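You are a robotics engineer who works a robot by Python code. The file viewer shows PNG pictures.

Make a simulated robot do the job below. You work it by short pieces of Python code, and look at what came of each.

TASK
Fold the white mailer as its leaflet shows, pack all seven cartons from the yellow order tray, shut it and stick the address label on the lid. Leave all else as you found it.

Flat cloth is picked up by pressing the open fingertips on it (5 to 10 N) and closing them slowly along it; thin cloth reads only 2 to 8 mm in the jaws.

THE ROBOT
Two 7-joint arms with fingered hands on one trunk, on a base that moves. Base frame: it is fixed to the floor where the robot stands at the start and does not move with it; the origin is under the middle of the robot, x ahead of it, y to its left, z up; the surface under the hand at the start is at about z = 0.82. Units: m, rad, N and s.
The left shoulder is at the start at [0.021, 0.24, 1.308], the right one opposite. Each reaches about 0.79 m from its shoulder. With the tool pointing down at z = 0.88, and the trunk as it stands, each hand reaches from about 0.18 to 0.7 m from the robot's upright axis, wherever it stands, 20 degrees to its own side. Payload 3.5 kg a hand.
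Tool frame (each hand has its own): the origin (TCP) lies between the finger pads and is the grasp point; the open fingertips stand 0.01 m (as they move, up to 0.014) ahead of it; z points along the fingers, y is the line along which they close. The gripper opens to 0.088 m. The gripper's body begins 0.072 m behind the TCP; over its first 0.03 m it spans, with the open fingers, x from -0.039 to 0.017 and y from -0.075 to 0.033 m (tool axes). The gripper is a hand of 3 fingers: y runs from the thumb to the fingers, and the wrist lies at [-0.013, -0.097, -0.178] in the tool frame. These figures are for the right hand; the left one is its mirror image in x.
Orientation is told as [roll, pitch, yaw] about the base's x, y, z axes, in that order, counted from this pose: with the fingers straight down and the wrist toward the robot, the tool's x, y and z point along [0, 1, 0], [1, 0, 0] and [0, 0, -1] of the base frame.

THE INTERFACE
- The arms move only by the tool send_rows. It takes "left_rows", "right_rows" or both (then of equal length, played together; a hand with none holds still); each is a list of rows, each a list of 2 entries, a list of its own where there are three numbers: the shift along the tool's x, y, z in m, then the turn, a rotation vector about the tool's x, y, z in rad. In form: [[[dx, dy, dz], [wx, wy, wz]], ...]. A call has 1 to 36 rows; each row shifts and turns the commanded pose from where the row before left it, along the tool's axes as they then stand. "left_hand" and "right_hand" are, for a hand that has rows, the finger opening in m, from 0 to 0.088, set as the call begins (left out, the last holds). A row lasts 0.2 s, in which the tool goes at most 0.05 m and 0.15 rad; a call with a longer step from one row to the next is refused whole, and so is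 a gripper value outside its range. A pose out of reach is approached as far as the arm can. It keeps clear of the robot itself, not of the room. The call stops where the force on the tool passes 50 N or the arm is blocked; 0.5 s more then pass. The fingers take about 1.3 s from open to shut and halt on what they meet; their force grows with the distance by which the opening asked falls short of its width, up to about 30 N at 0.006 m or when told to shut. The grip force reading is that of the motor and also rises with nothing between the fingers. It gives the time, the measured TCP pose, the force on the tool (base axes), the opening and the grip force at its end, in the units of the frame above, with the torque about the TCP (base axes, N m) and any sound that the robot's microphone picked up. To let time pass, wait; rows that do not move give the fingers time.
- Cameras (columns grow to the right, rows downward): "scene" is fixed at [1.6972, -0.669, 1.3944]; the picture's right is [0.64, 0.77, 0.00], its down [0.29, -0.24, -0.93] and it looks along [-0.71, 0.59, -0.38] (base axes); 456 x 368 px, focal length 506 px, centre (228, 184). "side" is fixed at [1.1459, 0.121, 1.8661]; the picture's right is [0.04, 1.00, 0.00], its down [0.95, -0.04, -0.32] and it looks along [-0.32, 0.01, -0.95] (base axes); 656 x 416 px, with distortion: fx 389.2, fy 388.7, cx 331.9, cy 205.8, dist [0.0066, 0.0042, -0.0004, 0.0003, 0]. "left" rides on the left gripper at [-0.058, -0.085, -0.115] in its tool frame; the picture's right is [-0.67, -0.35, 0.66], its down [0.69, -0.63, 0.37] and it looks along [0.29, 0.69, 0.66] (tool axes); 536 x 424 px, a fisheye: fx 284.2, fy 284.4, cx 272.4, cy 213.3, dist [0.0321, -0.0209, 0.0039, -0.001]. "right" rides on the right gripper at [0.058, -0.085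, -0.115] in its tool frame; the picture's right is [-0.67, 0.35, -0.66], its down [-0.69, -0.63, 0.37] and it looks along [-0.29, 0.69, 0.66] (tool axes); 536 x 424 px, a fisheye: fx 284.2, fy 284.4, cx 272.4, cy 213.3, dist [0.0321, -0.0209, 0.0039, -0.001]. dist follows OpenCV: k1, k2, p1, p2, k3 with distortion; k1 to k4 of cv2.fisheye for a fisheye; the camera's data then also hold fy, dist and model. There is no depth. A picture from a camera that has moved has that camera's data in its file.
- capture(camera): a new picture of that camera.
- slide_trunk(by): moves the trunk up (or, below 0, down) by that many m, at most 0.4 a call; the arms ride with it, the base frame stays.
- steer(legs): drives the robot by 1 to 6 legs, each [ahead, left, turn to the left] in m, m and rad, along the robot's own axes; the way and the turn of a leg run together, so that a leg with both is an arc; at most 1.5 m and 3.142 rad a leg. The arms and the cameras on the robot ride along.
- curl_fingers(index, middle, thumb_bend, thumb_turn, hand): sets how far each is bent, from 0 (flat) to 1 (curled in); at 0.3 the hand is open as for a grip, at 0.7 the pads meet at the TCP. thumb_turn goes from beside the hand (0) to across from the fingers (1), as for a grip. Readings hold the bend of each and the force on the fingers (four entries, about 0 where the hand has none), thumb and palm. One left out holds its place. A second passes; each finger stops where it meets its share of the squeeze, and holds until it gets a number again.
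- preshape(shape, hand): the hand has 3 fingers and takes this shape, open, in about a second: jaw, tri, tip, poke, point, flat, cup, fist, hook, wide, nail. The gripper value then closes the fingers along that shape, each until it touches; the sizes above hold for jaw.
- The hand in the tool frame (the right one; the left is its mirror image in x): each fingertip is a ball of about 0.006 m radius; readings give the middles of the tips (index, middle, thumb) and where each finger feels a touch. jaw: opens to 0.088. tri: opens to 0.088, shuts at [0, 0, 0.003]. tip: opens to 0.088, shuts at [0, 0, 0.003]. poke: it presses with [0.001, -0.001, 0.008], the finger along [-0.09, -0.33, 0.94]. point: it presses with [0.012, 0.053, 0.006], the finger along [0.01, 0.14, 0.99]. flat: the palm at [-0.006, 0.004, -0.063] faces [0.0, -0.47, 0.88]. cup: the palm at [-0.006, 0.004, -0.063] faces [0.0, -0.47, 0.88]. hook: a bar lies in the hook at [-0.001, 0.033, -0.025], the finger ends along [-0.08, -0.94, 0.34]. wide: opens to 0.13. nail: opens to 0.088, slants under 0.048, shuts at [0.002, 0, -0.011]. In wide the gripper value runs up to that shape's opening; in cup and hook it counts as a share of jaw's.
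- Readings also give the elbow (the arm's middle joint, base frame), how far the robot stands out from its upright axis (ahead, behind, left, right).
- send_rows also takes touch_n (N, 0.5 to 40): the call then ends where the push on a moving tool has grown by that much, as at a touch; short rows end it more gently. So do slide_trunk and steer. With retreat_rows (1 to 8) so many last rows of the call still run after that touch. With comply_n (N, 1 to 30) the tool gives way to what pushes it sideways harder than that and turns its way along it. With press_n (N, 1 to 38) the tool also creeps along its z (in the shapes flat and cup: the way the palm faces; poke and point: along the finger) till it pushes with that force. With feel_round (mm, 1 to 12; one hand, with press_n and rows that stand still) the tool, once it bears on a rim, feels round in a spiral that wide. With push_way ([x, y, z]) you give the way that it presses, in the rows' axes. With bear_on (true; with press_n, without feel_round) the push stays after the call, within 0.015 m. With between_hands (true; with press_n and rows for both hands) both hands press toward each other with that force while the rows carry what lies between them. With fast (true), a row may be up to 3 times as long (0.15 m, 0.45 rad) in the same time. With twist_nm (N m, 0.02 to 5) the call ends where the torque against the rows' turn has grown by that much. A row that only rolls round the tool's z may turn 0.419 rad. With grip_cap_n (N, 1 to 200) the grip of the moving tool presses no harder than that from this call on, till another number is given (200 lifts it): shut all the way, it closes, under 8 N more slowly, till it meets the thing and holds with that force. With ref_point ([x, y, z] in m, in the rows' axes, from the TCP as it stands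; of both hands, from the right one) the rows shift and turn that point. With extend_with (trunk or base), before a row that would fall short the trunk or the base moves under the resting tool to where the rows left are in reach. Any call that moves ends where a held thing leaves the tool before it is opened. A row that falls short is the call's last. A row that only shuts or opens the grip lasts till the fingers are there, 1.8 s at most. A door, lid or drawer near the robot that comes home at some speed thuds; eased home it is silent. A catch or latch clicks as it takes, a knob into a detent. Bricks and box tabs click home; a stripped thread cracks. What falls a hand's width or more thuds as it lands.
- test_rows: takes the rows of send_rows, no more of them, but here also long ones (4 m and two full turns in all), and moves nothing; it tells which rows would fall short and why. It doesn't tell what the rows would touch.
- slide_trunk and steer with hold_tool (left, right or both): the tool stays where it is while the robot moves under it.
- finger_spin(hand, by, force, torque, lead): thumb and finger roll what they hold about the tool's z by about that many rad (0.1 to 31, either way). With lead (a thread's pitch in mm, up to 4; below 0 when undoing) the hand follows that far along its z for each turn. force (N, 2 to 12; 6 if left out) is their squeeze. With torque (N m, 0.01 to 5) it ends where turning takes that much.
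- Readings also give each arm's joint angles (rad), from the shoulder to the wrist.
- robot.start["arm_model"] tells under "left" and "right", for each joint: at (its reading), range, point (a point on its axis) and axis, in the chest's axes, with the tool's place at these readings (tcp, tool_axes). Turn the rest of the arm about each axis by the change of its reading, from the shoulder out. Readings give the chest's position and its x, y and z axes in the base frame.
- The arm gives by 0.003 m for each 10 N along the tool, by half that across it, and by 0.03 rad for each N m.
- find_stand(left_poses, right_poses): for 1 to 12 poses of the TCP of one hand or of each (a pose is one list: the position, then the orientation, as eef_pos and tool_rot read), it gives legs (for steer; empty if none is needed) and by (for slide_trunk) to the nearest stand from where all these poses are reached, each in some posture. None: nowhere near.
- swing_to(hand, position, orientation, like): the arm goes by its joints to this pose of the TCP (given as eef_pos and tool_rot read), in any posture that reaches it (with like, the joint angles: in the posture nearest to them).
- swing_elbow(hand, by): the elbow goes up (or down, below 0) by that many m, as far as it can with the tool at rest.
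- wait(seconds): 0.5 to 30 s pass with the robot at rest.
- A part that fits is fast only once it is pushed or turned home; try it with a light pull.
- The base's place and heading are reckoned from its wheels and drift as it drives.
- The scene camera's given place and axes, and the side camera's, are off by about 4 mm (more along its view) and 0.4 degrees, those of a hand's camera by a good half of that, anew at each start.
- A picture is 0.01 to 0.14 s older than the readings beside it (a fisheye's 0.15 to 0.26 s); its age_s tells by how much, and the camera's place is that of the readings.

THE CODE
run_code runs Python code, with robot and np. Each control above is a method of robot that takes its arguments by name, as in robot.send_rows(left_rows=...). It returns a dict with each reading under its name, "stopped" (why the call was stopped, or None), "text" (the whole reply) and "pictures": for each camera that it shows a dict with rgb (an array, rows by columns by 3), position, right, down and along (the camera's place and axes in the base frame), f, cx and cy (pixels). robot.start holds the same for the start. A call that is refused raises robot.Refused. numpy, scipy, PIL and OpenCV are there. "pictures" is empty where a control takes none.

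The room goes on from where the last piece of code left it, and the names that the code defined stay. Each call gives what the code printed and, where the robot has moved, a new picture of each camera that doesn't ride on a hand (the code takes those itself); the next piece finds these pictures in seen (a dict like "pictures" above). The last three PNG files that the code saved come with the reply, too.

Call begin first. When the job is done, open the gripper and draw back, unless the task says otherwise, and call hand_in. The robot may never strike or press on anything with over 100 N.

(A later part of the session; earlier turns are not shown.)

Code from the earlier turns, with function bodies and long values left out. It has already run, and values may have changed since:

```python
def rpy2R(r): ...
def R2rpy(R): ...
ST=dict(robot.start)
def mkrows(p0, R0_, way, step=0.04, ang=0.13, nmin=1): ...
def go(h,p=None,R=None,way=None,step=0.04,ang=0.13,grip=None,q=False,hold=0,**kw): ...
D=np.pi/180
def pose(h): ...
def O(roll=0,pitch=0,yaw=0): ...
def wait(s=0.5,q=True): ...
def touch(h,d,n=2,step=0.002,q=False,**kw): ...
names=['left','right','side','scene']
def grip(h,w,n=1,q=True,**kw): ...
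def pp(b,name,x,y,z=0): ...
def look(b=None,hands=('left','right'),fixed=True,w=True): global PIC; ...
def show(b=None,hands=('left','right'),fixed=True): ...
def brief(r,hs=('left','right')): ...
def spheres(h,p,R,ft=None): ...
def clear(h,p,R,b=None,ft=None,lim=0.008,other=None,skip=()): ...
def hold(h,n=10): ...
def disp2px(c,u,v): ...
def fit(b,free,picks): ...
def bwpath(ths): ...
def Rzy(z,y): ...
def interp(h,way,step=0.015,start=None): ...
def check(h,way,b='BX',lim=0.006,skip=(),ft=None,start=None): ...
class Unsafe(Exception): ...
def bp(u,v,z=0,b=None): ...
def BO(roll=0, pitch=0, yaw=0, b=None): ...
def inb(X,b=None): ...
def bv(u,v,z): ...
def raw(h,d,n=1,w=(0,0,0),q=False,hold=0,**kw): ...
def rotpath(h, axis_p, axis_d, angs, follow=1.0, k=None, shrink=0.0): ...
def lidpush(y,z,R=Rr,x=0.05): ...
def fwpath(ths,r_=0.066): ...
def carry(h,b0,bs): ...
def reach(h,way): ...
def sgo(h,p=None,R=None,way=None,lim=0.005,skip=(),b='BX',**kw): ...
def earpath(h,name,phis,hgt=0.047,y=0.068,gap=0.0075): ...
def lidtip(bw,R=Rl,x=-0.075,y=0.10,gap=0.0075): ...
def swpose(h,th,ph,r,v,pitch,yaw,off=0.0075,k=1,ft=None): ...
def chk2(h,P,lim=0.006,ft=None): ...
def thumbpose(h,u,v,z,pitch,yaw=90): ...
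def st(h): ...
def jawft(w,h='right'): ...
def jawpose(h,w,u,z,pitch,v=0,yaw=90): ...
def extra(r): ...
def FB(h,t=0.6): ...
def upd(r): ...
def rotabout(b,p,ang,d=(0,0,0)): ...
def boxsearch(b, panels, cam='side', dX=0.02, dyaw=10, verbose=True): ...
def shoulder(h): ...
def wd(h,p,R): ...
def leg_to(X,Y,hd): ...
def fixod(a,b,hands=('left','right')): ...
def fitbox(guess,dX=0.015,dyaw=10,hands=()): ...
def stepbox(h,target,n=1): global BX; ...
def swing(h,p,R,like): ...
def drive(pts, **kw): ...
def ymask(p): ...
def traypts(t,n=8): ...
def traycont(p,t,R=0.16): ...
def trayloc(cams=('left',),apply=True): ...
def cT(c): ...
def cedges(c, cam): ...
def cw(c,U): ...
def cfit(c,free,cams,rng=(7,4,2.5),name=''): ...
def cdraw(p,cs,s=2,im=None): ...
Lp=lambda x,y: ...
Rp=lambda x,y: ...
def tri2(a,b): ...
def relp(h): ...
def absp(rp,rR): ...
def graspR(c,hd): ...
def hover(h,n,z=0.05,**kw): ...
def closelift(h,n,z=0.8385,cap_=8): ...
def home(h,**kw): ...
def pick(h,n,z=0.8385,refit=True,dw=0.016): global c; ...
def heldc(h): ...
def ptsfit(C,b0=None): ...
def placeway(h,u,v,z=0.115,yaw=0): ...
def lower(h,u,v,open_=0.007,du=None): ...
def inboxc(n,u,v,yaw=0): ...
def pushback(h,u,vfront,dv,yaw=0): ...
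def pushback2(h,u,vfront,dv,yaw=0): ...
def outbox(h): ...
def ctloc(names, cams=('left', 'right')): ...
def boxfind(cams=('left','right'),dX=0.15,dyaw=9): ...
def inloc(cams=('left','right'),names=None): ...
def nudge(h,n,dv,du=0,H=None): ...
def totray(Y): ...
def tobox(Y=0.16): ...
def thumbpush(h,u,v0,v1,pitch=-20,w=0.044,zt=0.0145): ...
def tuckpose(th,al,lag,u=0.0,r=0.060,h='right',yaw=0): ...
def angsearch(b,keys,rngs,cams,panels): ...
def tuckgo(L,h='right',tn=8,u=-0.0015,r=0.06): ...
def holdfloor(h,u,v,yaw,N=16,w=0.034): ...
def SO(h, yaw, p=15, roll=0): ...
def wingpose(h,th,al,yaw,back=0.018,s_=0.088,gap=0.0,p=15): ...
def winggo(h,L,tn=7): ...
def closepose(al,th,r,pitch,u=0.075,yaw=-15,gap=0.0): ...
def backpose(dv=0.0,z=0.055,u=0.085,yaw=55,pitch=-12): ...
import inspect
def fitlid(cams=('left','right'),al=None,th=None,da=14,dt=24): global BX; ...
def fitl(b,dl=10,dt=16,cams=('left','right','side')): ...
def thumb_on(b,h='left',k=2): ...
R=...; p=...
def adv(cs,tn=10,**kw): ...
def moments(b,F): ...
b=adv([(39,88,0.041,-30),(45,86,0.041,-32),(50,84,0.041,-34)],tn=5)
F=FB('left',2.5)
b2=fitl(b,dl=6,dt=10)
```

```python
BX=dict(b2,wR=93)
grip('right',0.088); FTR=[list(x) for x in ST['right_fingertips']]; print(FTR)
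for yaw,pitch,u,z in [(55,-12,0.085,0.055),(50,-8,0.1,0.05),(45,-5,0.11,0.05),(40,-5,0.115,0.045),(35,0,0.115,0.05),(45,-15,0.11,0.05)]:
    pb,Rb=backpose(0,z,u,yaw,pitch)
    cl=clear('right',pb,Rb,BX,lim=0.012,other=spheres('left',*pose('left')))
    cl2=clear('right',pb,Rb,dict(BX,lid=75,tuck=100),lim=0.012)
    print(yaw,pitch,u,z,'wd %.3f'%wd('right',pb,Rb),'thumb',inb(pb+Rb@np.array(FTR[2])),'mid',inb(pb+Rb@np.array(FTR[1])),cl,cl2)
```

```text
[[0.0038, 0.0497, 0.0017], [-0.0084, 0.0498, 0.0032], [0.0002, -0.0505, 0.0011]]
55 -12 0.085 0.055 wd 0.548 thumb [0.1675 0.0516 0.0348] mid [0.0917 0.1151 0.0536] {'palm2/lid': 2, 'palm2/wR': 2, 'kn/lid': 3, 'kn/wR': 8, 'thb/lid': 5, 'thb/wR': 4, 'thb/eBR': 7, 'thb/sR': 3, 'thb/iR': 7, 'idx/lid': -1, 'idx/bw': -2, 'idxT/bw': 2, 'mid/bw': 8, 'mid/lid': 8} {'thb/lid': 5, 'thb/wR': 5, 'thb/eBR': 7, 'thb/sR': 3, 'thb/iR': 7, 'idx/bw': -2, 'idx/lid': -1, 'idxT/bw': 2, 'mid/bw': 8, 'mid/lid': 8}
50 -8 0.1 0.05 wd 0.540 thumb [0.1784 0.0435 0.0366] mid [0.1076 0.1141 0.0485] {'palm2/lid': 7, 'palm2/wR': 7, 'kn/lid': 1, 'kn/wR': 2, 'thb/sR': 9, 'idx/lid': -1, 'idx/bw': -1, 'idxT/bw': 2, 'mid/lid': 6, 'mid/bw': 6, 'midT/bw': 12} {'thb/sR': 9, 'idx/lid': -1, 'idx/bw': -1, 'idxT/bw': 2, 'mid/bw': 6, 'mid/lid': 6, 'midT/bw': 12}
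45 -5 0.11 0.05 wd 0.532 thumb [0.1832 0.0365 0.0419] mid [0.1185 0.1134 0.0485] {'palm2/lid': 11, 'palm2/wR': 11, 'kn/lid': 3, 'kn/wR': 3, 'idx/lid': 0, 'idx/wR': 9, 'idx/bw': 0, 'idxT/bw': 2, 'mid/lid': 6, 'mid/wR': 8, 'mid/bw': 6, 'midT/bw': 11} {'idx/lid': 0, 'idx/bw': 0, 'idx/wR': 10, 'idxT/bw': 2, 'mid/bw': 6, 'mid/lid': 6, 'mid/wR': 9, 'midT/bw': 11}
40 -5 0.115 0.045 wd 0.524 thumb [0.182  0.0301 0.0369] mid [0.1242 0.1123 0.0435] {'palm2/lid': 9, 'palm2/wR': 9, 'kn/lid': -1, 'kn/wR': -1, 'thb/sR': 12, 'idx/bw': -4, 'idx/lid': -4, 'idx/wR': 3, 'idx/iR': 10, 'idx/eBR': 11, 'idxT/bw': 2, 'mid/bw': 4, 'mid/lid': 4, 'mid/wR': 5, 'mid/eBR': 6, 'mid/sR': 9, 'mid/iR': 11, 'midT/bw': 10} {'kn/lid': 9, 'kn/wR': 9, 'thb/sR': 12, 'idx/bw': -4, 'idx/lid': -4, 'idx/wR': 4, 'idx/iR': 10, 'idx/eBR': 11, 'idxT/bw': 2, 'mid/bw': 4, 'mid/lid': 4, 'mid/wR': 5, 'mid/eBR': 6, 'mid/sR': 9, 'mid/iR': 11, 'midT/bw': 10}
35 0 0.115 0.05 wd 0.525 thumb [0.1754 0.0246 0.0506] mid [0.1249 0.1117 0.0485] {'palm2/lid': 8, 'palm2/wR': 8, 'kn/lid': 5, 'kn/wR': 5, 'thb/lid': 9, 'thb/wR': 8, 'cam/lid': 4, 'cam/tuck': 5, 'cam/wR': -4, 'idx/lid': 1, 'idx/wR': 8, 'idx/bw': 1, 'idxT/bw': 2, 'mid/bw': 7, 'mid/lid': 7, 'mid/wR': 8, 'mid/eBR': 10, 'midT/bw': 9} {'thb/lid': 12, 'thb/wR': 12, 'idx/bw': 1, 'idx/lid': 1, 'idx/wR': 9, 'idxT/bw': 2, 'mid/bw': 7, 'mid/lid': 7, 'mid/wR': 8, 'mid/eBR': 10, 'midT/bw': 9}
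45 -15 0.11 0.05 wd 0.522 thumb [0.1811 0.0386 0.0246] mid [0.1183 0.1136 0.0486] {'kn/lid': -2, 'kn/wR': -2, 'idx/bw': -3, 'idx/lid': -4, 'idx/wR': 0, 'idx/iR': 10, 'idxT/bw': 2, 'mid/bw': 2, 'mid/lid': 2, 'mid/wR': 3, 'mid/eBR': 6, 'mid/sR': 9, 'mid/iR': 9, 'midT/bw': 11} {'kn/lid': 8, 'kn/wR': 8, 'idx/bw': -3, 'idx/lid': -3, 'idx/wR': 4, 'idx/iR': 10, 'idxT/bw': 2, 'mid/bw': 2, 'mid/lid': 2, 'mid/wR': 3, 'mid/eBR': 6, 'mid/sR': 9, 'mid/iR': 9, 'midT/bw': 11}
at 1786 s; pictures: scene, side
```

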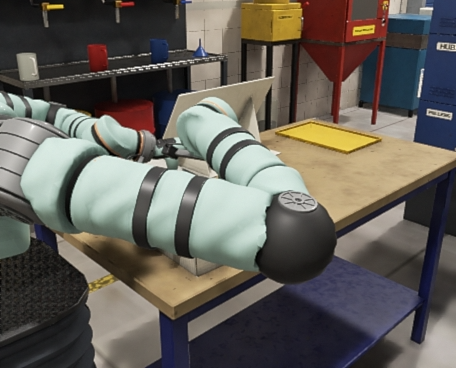

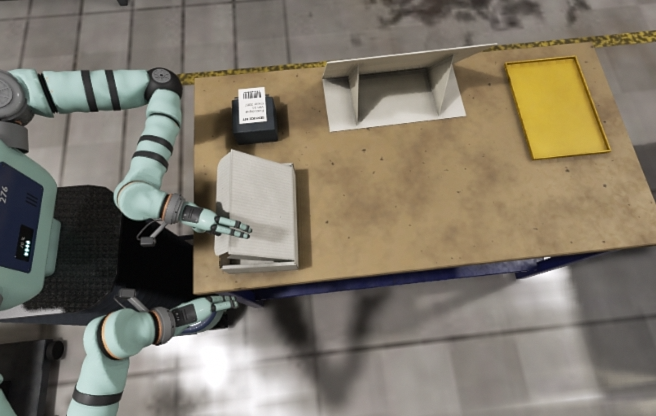

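```python
BK=dict(z=0.06,u=0.10,yaw=52,pitch=-3)
pb,Rb=backpose(0.0,**BK); print(wd('right',pb,Rb),clear('right',pb,Rb,BX,lim=0.014))
p1,_=backpose(0.014,**BK)
p2=p1+bv(0.05,0.005,0.05)
p0,R0=pose('right')
wr=[(p0+np.array([0.08,-0.03,-0.02]),BO(0,-3,35)),(p2,Rb),(p1,Rb)]
print(check('right',wr,lim=0.012), reach('right',wr))
```

```text
0.548 {'kn/lid': 14, 'thb/lid': 11, 'thb/wR': 11, 'idx/bw': 0, 'idx/lid': 0, 'idxT/bw': 2, 'idxT/lid': 14, 'mid/bw': 10, 'mid/lid': 10, 'midT/bw': 12}
{} None
at 1788 s; pictures: scene, side
```

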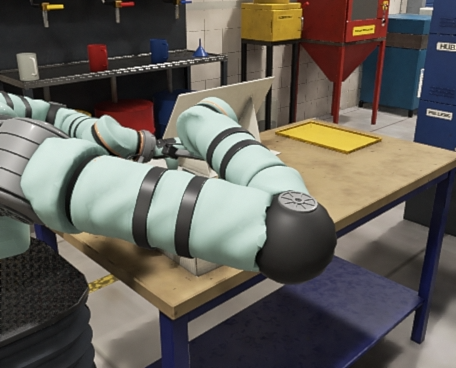

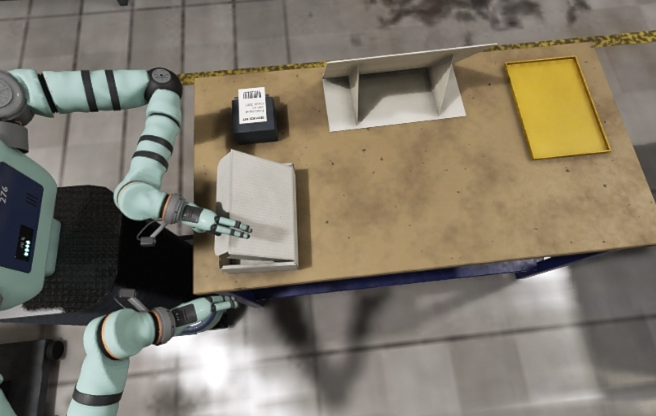

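```python
sgo('right',way=wr[:2],step=0.025,ang=0.1)
r=go('right',*wr[2],step=0.005,touch_n=2)
print(FB('left'),FB('right'),thumb_on(BX))
look(BX)
```

```text
t=1792.9 stop=None
 r p=[0.2875, -0.0764, 0.913] rpy=[2.6, 1.7, 34.4] F=[-1.3, 0.3, 0.3] w=0.0869 g=0.1 ff=[0.0, 0.0, 0.0, 0.0, 0.0, 0.0] q=[1.01, 0.83, -0.79, 1.38, 1.54, -1.19, 0.35] el=[-0.03, -0.29, 1.09]
t=1797.6 stop=None
 r p=[0.3081, 0.0152, 0.8725] rpy=[-0.4, 2.7, 34.8] F=[0.4, -0.8, 0.1] w=0.0869 g=0.0 ff=[0.0, 0.0, 0.1, 0.1, 0.0, 0.0] q=[1.1, 0.56, -0.9, 1.17, 1.32, -1.14, 0.43] el=[0.0, -0.21, 1.07]
[ 0.5 -2.5  1.8] [-0.1 -0.   0.1] (array([ 0.0882,  0.0436, -0.0064]), array([ 0.0882, -0.0742,  0.1712]))
at 1800 s; pictures: scene, side, fixed.png, left.png, right.png
```

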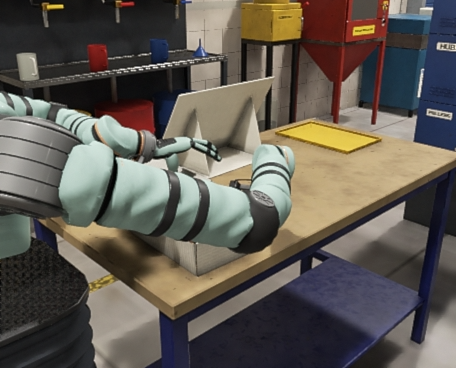

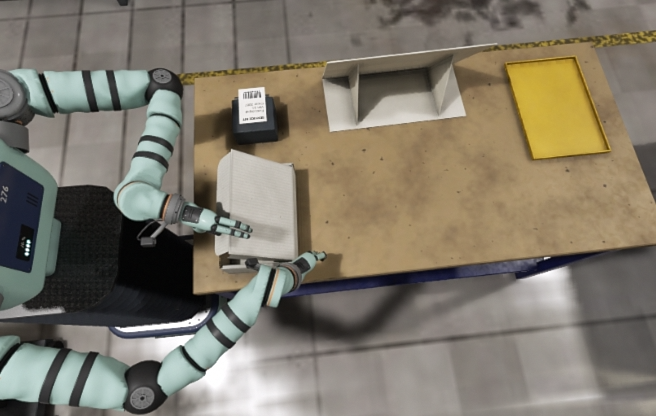

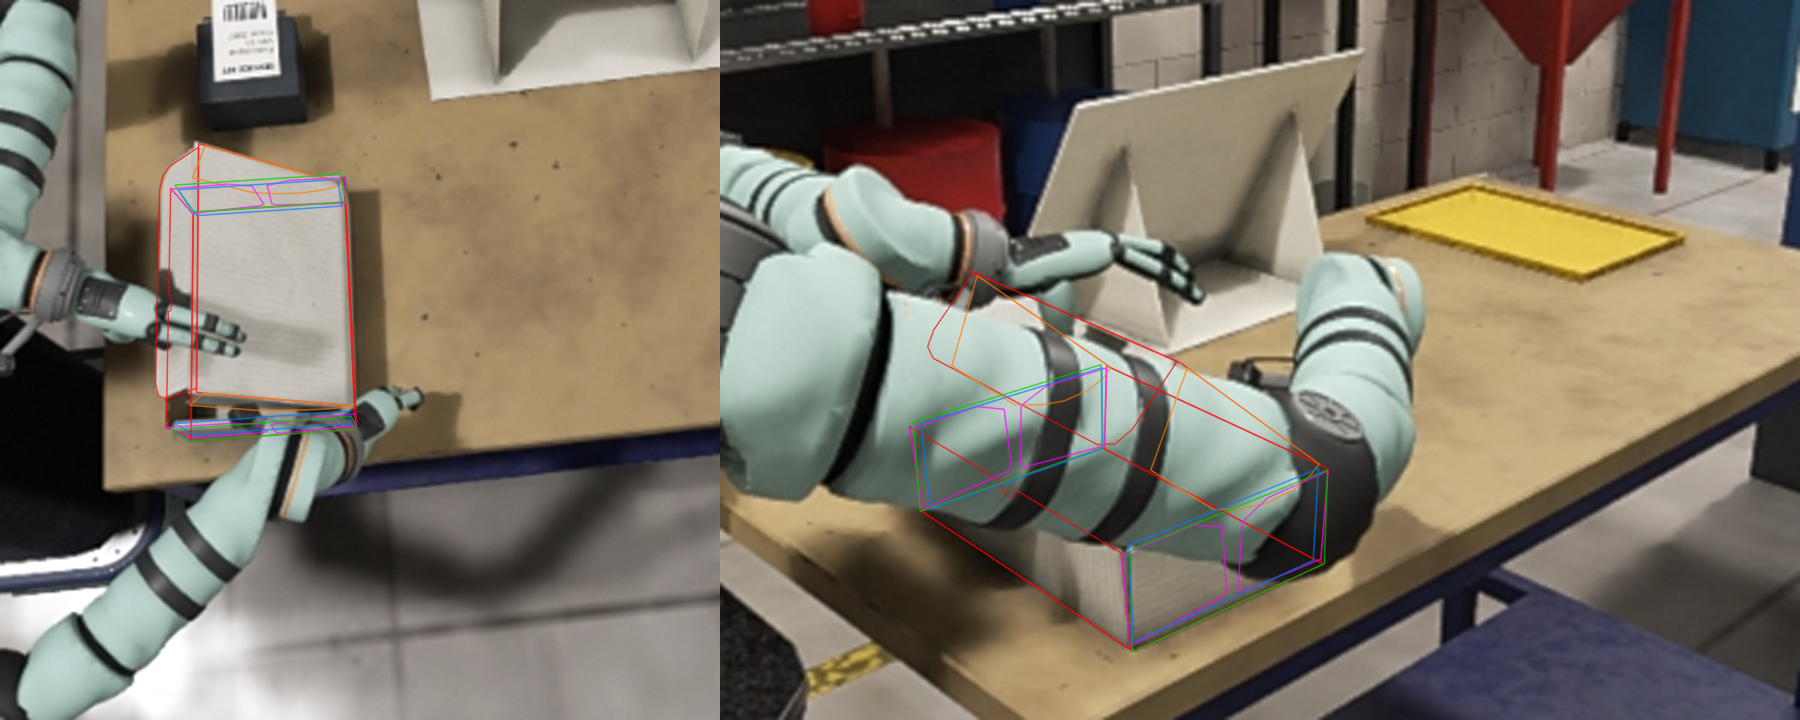

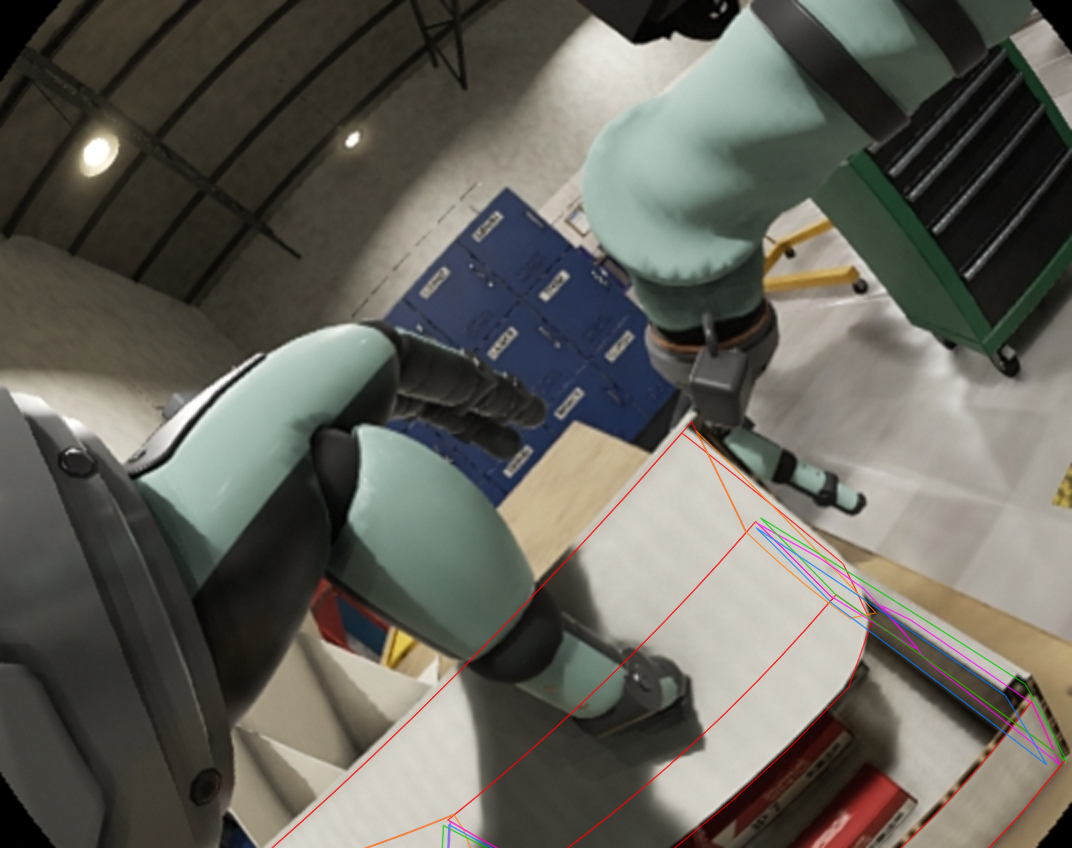

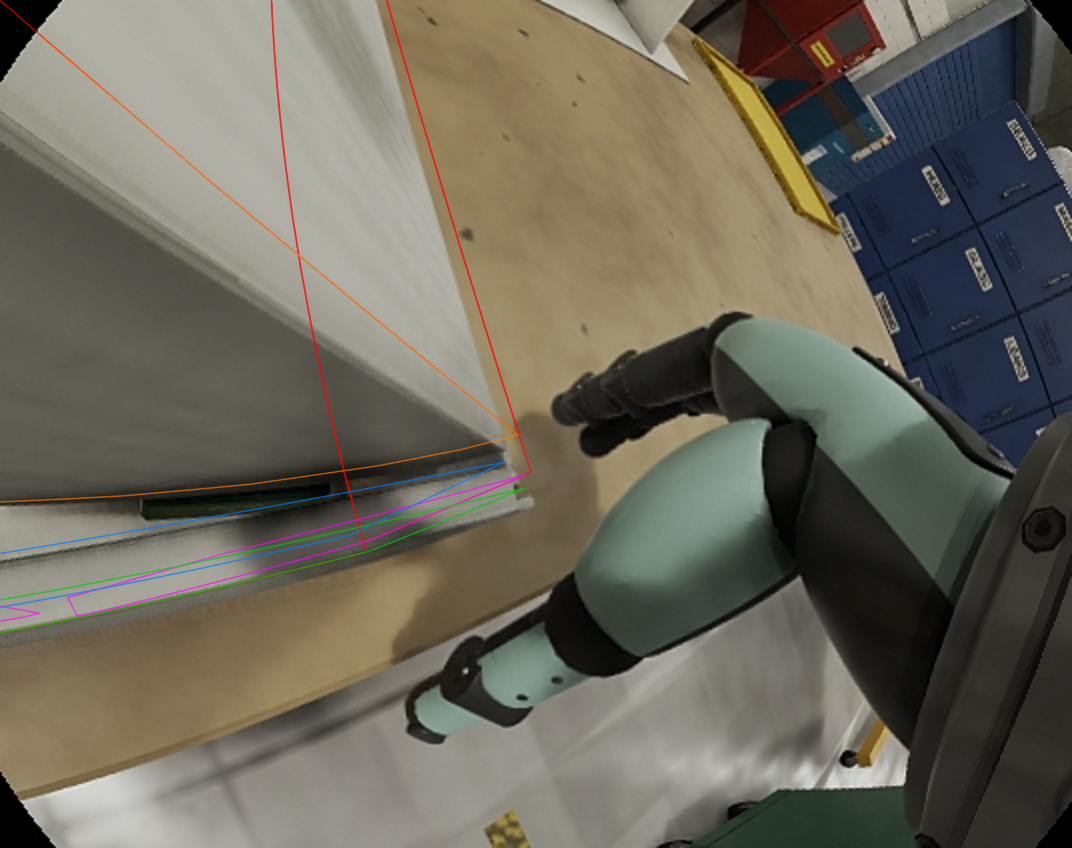

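```python
r=wait(0.5); brief(r)
print(ST['left_fingertips'],ST['right_fingertips'])
print(np.round(R2rpy(Rb)/D,1),np.round(p1,4),np.round(p2,4))
print(thumb_on(BX))
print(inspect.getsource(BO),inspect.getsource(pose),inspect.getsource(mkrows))
print(r['text'])
```

```text
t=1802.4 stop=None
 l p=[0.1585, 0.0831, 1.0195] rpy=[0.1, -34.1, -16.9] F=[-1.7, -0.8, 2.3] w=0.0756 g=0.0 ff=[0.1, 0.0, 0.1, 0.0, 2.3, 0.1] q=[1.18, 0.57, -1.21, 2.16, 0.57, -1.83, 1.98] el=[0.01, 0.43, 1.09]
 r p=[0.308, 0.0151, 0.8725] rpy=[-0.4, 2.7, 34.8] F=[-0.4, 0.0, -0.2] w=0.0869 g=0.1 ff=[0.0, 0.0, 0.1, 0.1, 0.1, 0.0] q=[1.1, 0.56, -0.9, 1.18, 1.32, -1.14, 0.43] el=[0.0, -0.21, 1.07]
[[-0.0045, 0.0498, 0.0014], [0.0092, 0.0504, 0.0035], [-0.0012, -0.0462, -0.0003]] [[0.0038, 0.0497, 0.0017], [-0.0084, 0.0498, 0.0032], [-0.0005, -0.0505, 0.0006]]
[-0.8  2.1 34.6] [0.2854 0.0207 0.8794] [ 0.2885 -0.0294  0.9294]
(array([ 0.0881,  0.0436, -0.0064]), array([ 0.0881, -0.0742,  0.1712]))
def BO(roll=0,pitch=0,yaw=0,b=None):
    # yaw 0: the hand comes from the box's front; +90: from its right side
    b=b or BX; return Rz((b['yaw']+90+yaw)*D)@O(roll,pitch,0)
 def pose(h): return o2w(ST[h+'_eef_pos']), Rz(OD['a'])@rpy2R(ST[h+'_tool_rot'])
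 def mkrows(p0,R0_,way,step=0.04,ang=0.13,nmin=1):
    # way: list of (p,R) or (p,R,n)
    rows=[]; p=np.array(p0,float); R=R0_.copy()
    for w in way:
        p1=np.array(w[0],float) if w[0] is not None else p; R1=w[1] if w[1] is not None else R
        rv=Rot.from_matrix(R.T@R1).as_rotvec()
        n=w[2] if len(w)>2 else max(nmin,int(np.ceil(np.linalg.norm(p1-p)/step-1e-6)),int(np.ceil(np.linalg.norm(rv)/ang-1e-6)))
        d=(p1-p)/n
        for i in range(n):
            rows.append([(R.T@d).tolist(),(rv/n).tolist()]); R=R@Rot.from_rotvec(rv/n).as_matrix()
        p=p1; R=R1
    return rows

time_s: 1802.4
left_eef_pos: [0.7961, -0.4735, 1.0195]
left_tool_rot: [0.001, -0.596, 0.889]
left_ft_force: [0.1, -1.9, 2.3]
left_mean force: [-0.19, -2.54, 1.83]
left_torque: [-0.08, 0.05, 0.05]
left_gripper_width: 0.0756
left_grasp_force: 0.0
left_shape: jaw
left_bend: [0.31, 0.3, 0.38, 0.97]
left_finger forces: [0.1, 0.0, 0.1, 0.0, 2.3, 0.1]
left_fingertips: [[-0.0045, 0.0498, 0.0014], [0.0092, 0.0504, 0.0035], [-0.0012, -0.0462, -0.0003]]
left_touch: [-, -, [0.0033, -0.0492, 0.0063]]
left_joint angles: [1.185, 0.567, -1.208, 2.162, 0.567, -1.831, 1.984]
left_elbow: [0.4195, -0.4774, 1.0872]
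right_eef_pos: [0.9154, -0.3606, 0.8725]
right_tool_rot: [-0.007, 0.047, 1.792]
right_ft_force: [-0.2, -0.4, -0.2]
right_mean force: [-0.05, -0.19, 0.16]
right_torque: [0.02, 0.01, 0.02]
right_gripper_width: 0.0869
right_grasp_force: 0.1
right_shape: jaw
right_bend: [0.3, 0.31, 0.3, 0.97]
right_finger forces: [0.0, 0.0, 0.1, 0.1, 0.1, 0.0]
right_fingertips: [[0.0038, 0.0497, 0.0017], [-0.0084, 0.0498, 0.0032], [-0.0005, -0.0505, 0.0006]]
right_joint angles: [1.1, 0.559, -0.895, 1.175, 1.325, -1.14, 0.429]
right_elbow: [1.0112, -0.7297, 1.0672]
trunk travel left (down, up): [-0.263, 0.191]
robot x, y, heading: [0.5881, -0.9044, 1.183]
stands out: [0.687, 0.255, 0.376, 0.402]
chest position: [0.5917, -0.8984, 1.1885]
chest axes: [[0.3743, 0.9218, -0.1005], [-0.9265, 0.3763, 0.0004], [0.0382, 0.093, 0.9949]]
at 1802 s; pictures: scene, side
```

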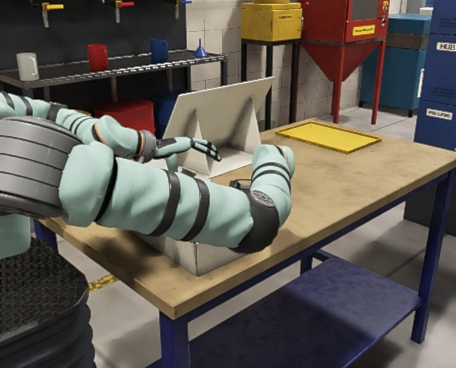

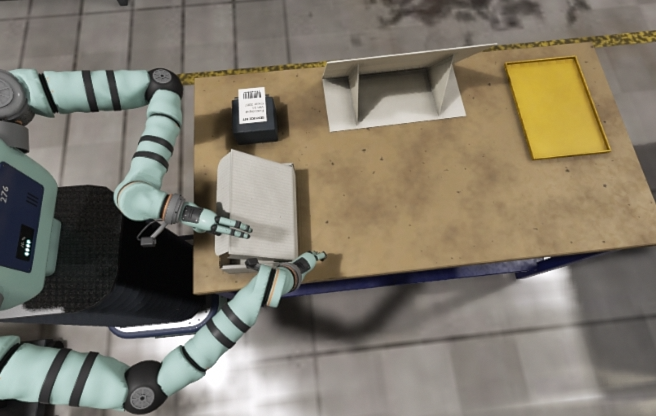

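```python
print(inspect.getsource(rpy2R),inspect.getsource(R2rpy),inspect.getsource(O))
print(np.round(R0,3))
R0=np.array([[0,1,0],[1,0,0],[0,0,-1.]])
brief(r); print(thumb_on(BX))
# list of global data names that helper functions depend on
import types
deps={}
for n,f in list(globals().items()):
    if isinstance(f,types.FunctionType) and f.__globals__ is globals():
        def names(co):
            s=set(co.co_names)
            for k in co.co_consts:
                if isinstance(k,types.CodeType): s|=names(k)
            return s
        for g in names(f.__code__):
            if g in globals() and not isinstance(globals()[g],(types.FunctionType,types.ModuleType,type)): deps.setdefault(g,[]).append(n)
print({k:v[:3] for k,v in deps.items()})
pr,Rr=pose('right'); print(clear('right',pr,Rr,BX,lim=0.03), inb(pr+Rr@np.array(FTR[0])), inb(pr+Rr@np.array(FTR[2])))
```

```text
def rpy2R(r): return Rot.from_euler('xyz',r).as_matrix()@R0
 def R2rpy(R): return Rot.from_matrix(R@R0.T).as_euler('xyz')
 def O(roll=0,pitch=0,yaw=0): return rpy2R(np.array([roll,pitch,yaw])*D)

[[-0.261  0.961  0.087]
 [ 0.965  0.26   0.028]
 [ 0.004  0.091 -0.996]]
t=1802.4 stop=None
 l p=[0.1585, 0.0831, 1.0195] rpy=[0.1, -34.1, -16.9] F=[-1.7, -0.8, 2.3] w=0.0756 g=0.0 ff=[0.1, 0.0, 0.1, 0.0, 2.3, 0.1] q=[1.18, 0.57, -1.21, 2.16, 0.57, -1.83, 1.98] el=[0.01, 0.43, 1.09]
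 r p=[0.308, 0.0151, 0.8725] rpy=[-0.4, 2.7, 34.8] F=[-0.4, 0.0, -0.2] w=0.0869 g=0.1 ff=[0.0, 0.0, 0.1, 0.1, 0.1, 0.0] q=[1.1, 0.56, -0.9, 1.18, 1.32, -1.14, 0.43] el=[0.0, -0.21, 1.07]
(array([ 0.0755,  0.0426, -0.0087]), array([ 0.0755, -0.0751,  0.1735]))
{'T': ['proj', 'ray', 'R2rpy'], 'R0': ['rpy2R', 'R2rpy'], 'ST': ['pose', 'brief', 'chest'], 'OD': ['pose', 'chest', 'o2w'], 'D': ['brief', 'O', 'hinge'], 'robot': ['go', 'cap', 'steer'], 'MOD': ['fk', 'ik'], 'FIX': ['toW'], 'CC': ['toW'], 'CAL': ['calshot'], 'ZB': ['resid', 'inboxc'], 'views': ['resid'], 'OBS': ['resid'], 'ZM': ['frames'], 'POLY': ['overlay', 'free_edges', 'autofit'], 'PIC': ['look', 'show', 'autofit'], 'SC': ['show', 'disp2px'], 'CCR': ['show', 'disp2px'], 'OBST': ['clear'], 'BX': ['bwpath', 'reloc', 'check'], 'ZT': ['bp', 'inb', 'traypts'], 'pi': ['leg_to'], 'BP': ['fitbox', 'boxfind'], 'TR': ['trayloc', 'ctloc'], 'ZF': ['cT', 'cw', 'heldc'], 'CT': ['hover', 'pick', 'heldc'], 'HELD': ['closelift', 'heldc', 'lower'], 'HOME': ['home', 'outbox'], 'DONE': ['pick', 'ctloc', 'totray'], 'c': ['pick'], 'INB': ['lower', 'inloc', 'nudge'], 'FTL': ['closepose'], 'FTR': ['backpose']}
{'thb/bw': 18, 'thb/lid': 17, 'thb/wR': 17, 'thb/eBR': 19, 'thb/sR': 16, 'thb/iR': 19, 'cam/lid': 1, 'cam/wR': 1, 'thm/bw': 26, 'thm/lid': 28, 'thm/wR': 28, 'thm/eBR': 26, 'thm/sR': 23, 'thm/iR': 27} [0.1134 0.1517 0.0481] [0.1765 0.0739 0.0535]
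at 1802 s; pictures: none, as the robot has not moved
```

```python
pb,Rb=backpose(0.0,**BK); p1,_=backpose(0.014,**BK)
pr,Rr=pose('right')
wr=[(pr+bv(0.015,0,0.005),Rr),(p1+bv(0.015,0.01,0.005),Rb),(p1,Rb)]
print(np.round(R2rpy(Rb)/D,1),check('right',wr[1:],lim=0.012,start=wr[0]), reach('right',wr))
r=go('right',way=wr,step=0.005,ang=0.05,touch_n=2)
print(FB('left'),FB('right'),thumb_on(BX))
look(BX)
```

```text
[ 0.  -3.  49.8] {} None
t=1807.8 stop=None
 r p=[0.2831, 0.0202, 0.8792] rpy=[0.2, -2.8, 49.9] F=[0.3, -0.6, -0.2] w=0.0869 g=0.0 ff=[0.1, 0.0, 0.0, 0.1, 0.0, 0.0] q=[1.02, 0.62, -0.83, 1.28, 1.48, -1.08, 0.08] el=[-0.01, -0.23, 1.06]
[ 0.7 -1.7  1.5] [-0.3  0.  -0. ] (array([ 0.0756,  0.0426, -0.0087]), array([ 0.0756, -0.0751,  0.1735]))
at 1810 s; pictures: scene, side, fixed.png, left.png, right.png
```

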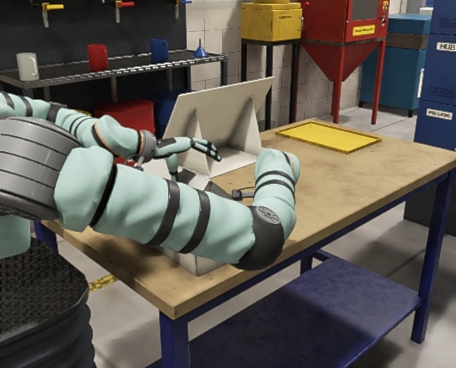

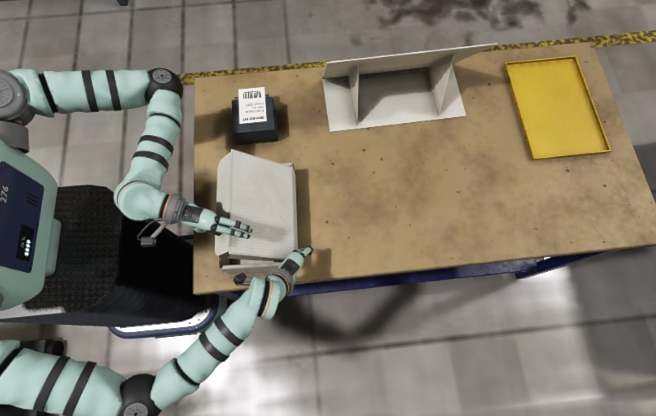

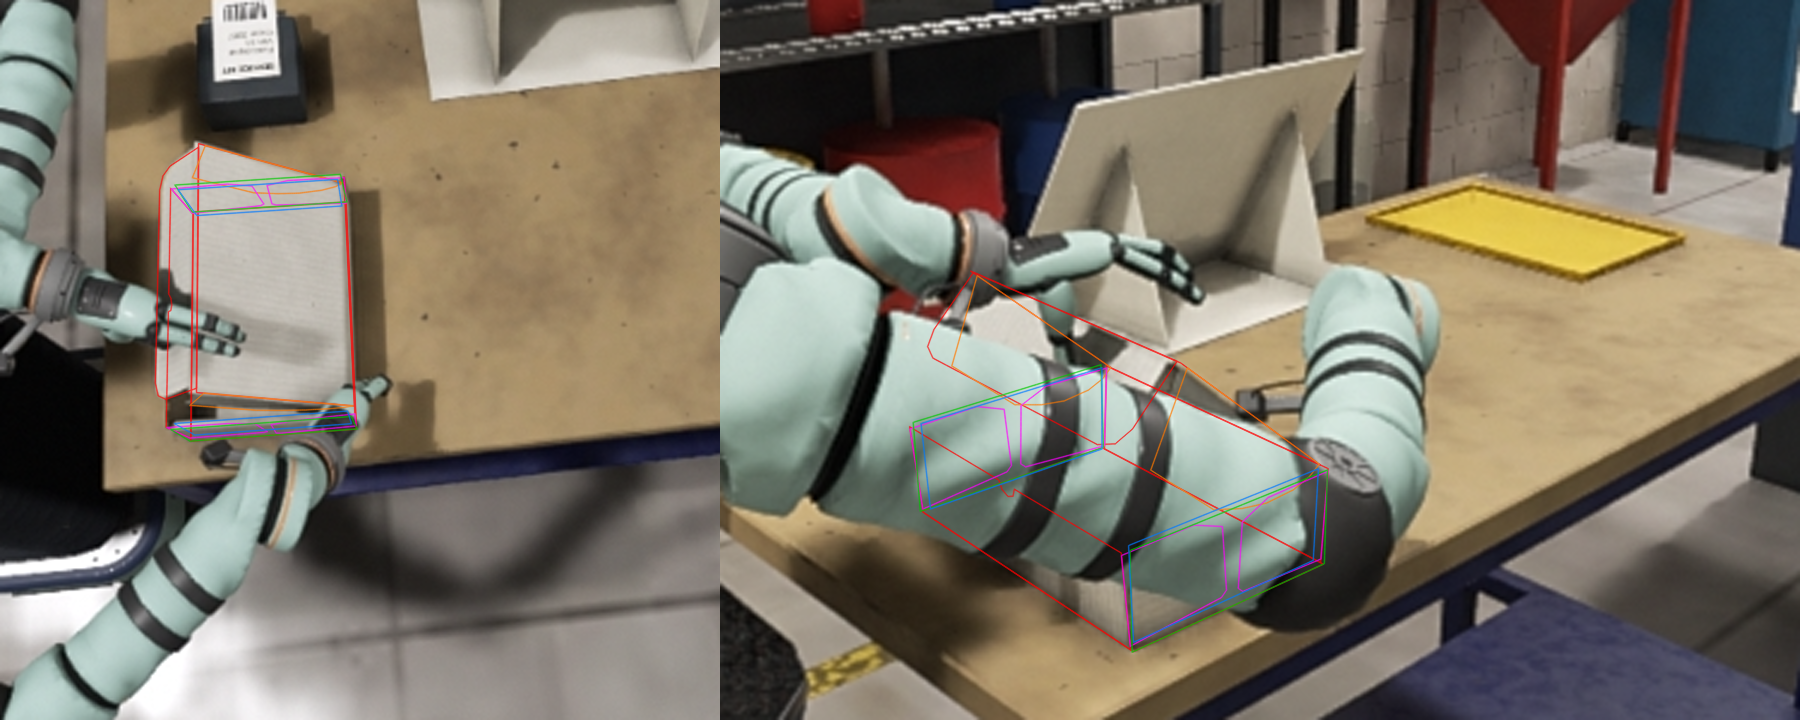

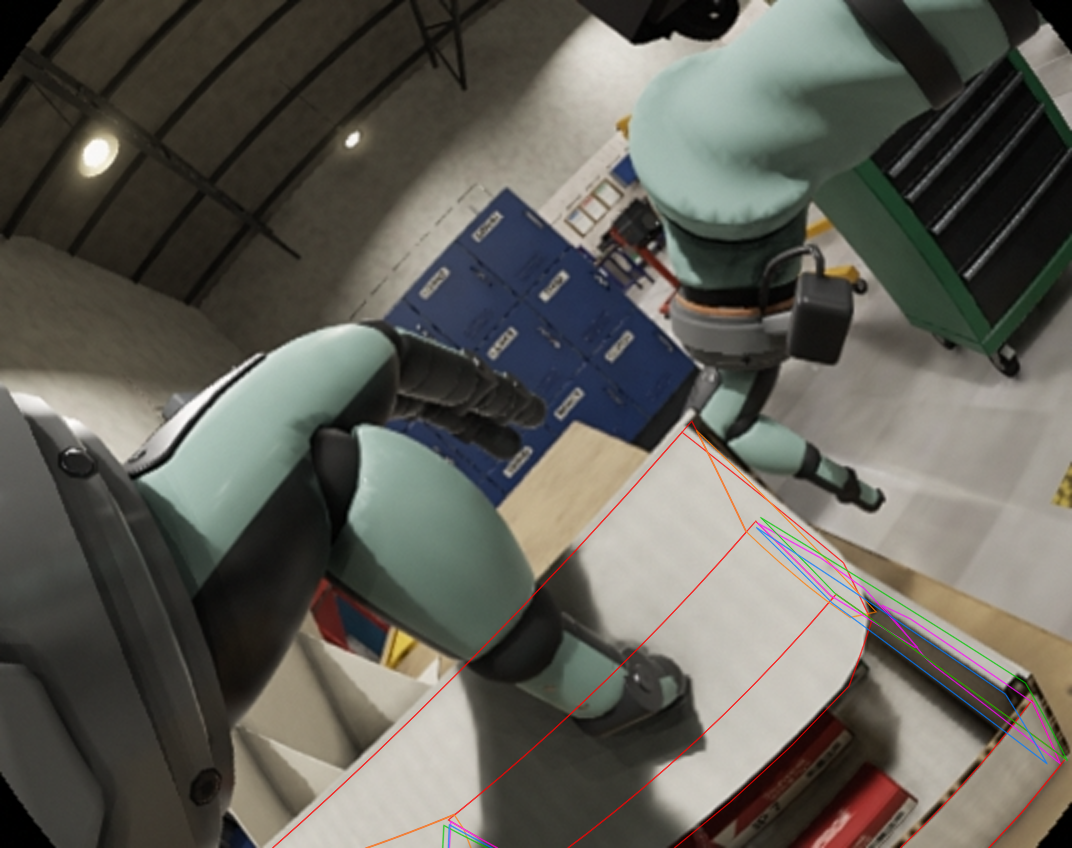

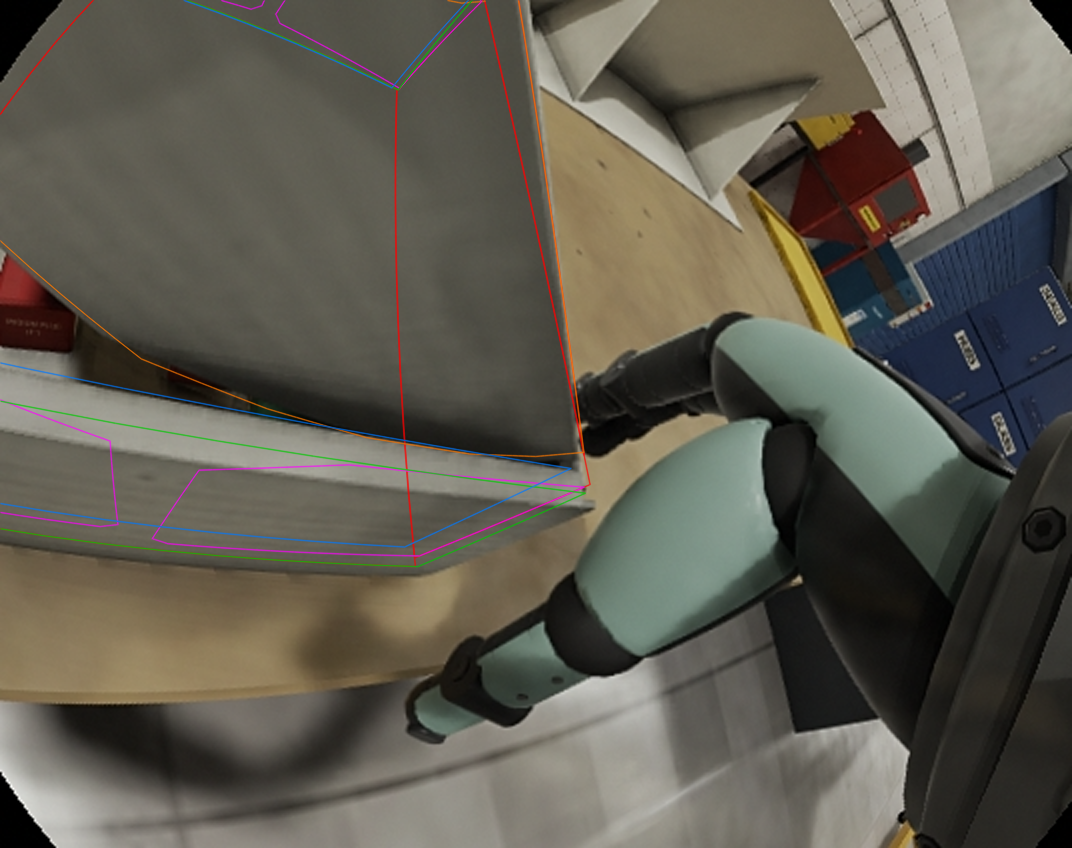

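```python
r=touch('right',bv(0,-0.016,0),n=1.2,step=0.0015)
print(FB('right',1.0),ST['right_touch'],ST['right_finger forces'])
pr,Rr=pose('right'); print(inb(pr+Rr@np.array(FTR[0])),inb(pr)-inb(pb))
```

```text
t=1814.7 stop=stopped in row 11 (right hand): the force on the tool changed by as much as was asked; the
 r p=[0.2719, 0.0191, 0.8786] rpy=[0.2, -2.9, 49.9] F=[0.5, -0.2, 0.9] w=0.0869 g=0.1 ff=[1.5, 0.0, 0.1, 0.0, 0.1, 0.0] q=[1.0, 0.64, -0.84, 1.36, 1.46, -1.08, 0.13] el=[-0.02, -0.24, 1.05]
[-0.5  1.9  0.8] [[0.0099, 0.0378, -0.0186], None, None] [2.1, 0.0, 0.0, 0.0, 0.0, 0.0]
[0.102  0.1058 0.059 ] [ 0.0021  0.0007 -0.0008]
at 1816 s; pictures: scene, side
```

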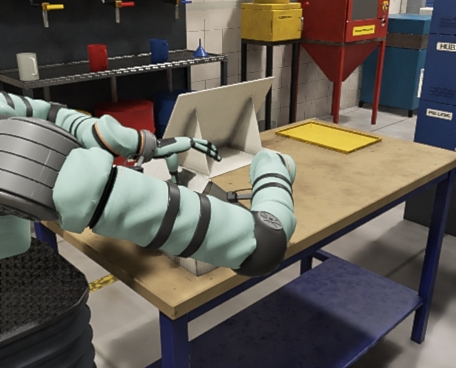

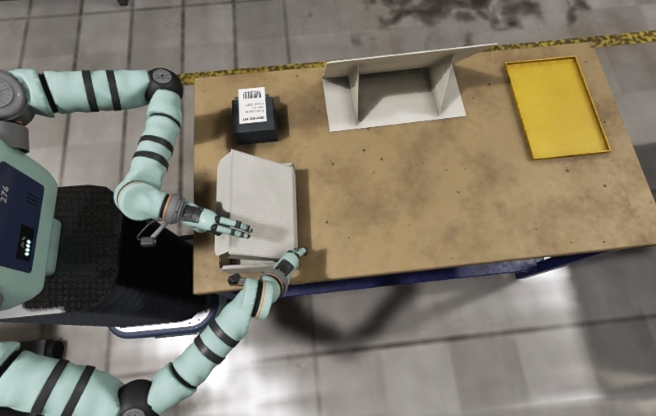

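```python
FTL=[list(x) for x in ST['left_fingertips']]
cs=[(52,91,0.043,-39),(56,97,0.043,-45),(60,100,0.043,-50)]
print(reach('left',[closepose(*c)[:2] for c in cs+[(66,100,.043,-52),(72,100,.043,-53)]]))
for c in cs:
    b=adv([c],tn=6); FTL=[list(x) for x in ST['left_fingertips']]; print('  R',FB('right'),FTL[2])
F_=FB('left',2.0); print(F_)
look(b); b2=fitl(b,dl=6,dt=10,cams=('left','side','scene')); print(thumb_on(b2)); moments(b2,F_); show(b2)
```

```text
None
(52, 91, 0.043, -39) None F [ 0.5 -2.4  2.1] [None, None, [0.0026, -0.0494, 0.0059]] [0.1 0.  0.  0.1 3.3 0.1]
  R [-0.7  2.7  0.9] [-0.0012, -0.0462, -0.0003]
(56, 97, 0.043, -45) None F [ 0.5 -3.4  2.4] [None, None, [0.0016, -0.0484, 0.0058]] [0.  0.1 0.1 0.1 3.6 0. ]
  R [0.6 0.9 0.2] [-0.0007, -0.0473, 0.0002]
(60, 100, 0.043, -50) None F [ 0.9 -3.5  2.5] [None, None, [0.0037, -0.0475, 0.0049]] [0.  0.  0.  0.1 4.  0. ]
  R [0.3 1.3 0.4] [-0.0003, -0.0474, -0.0004]
[ 0.9 -3.4  1.9]
[(np.float64(127.8), [63.52800557925086, 102.0]), (np.float64(126.8), [62.52800557925086, 98.0]), (np.float64(125.9), [63.52800557925086, 100.0])]
{'lid': 63.0, 'tuck': 99.9, 'wR': 92.5} n [37, 76, 33] med 0.71
(array([ 0.0742,  0.0433, -0.0091]), array([ 0.0742, -0.0816,  0.1332]))
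al 59.5 th 99.9 Mlid 0.156 Mtuck 0.172 N 3.85 T 0.58 tip [ 0.     -0.0839  0.1013]
at 1830 s; pictures: scene, side, fixed.png, left.png, right.png
```

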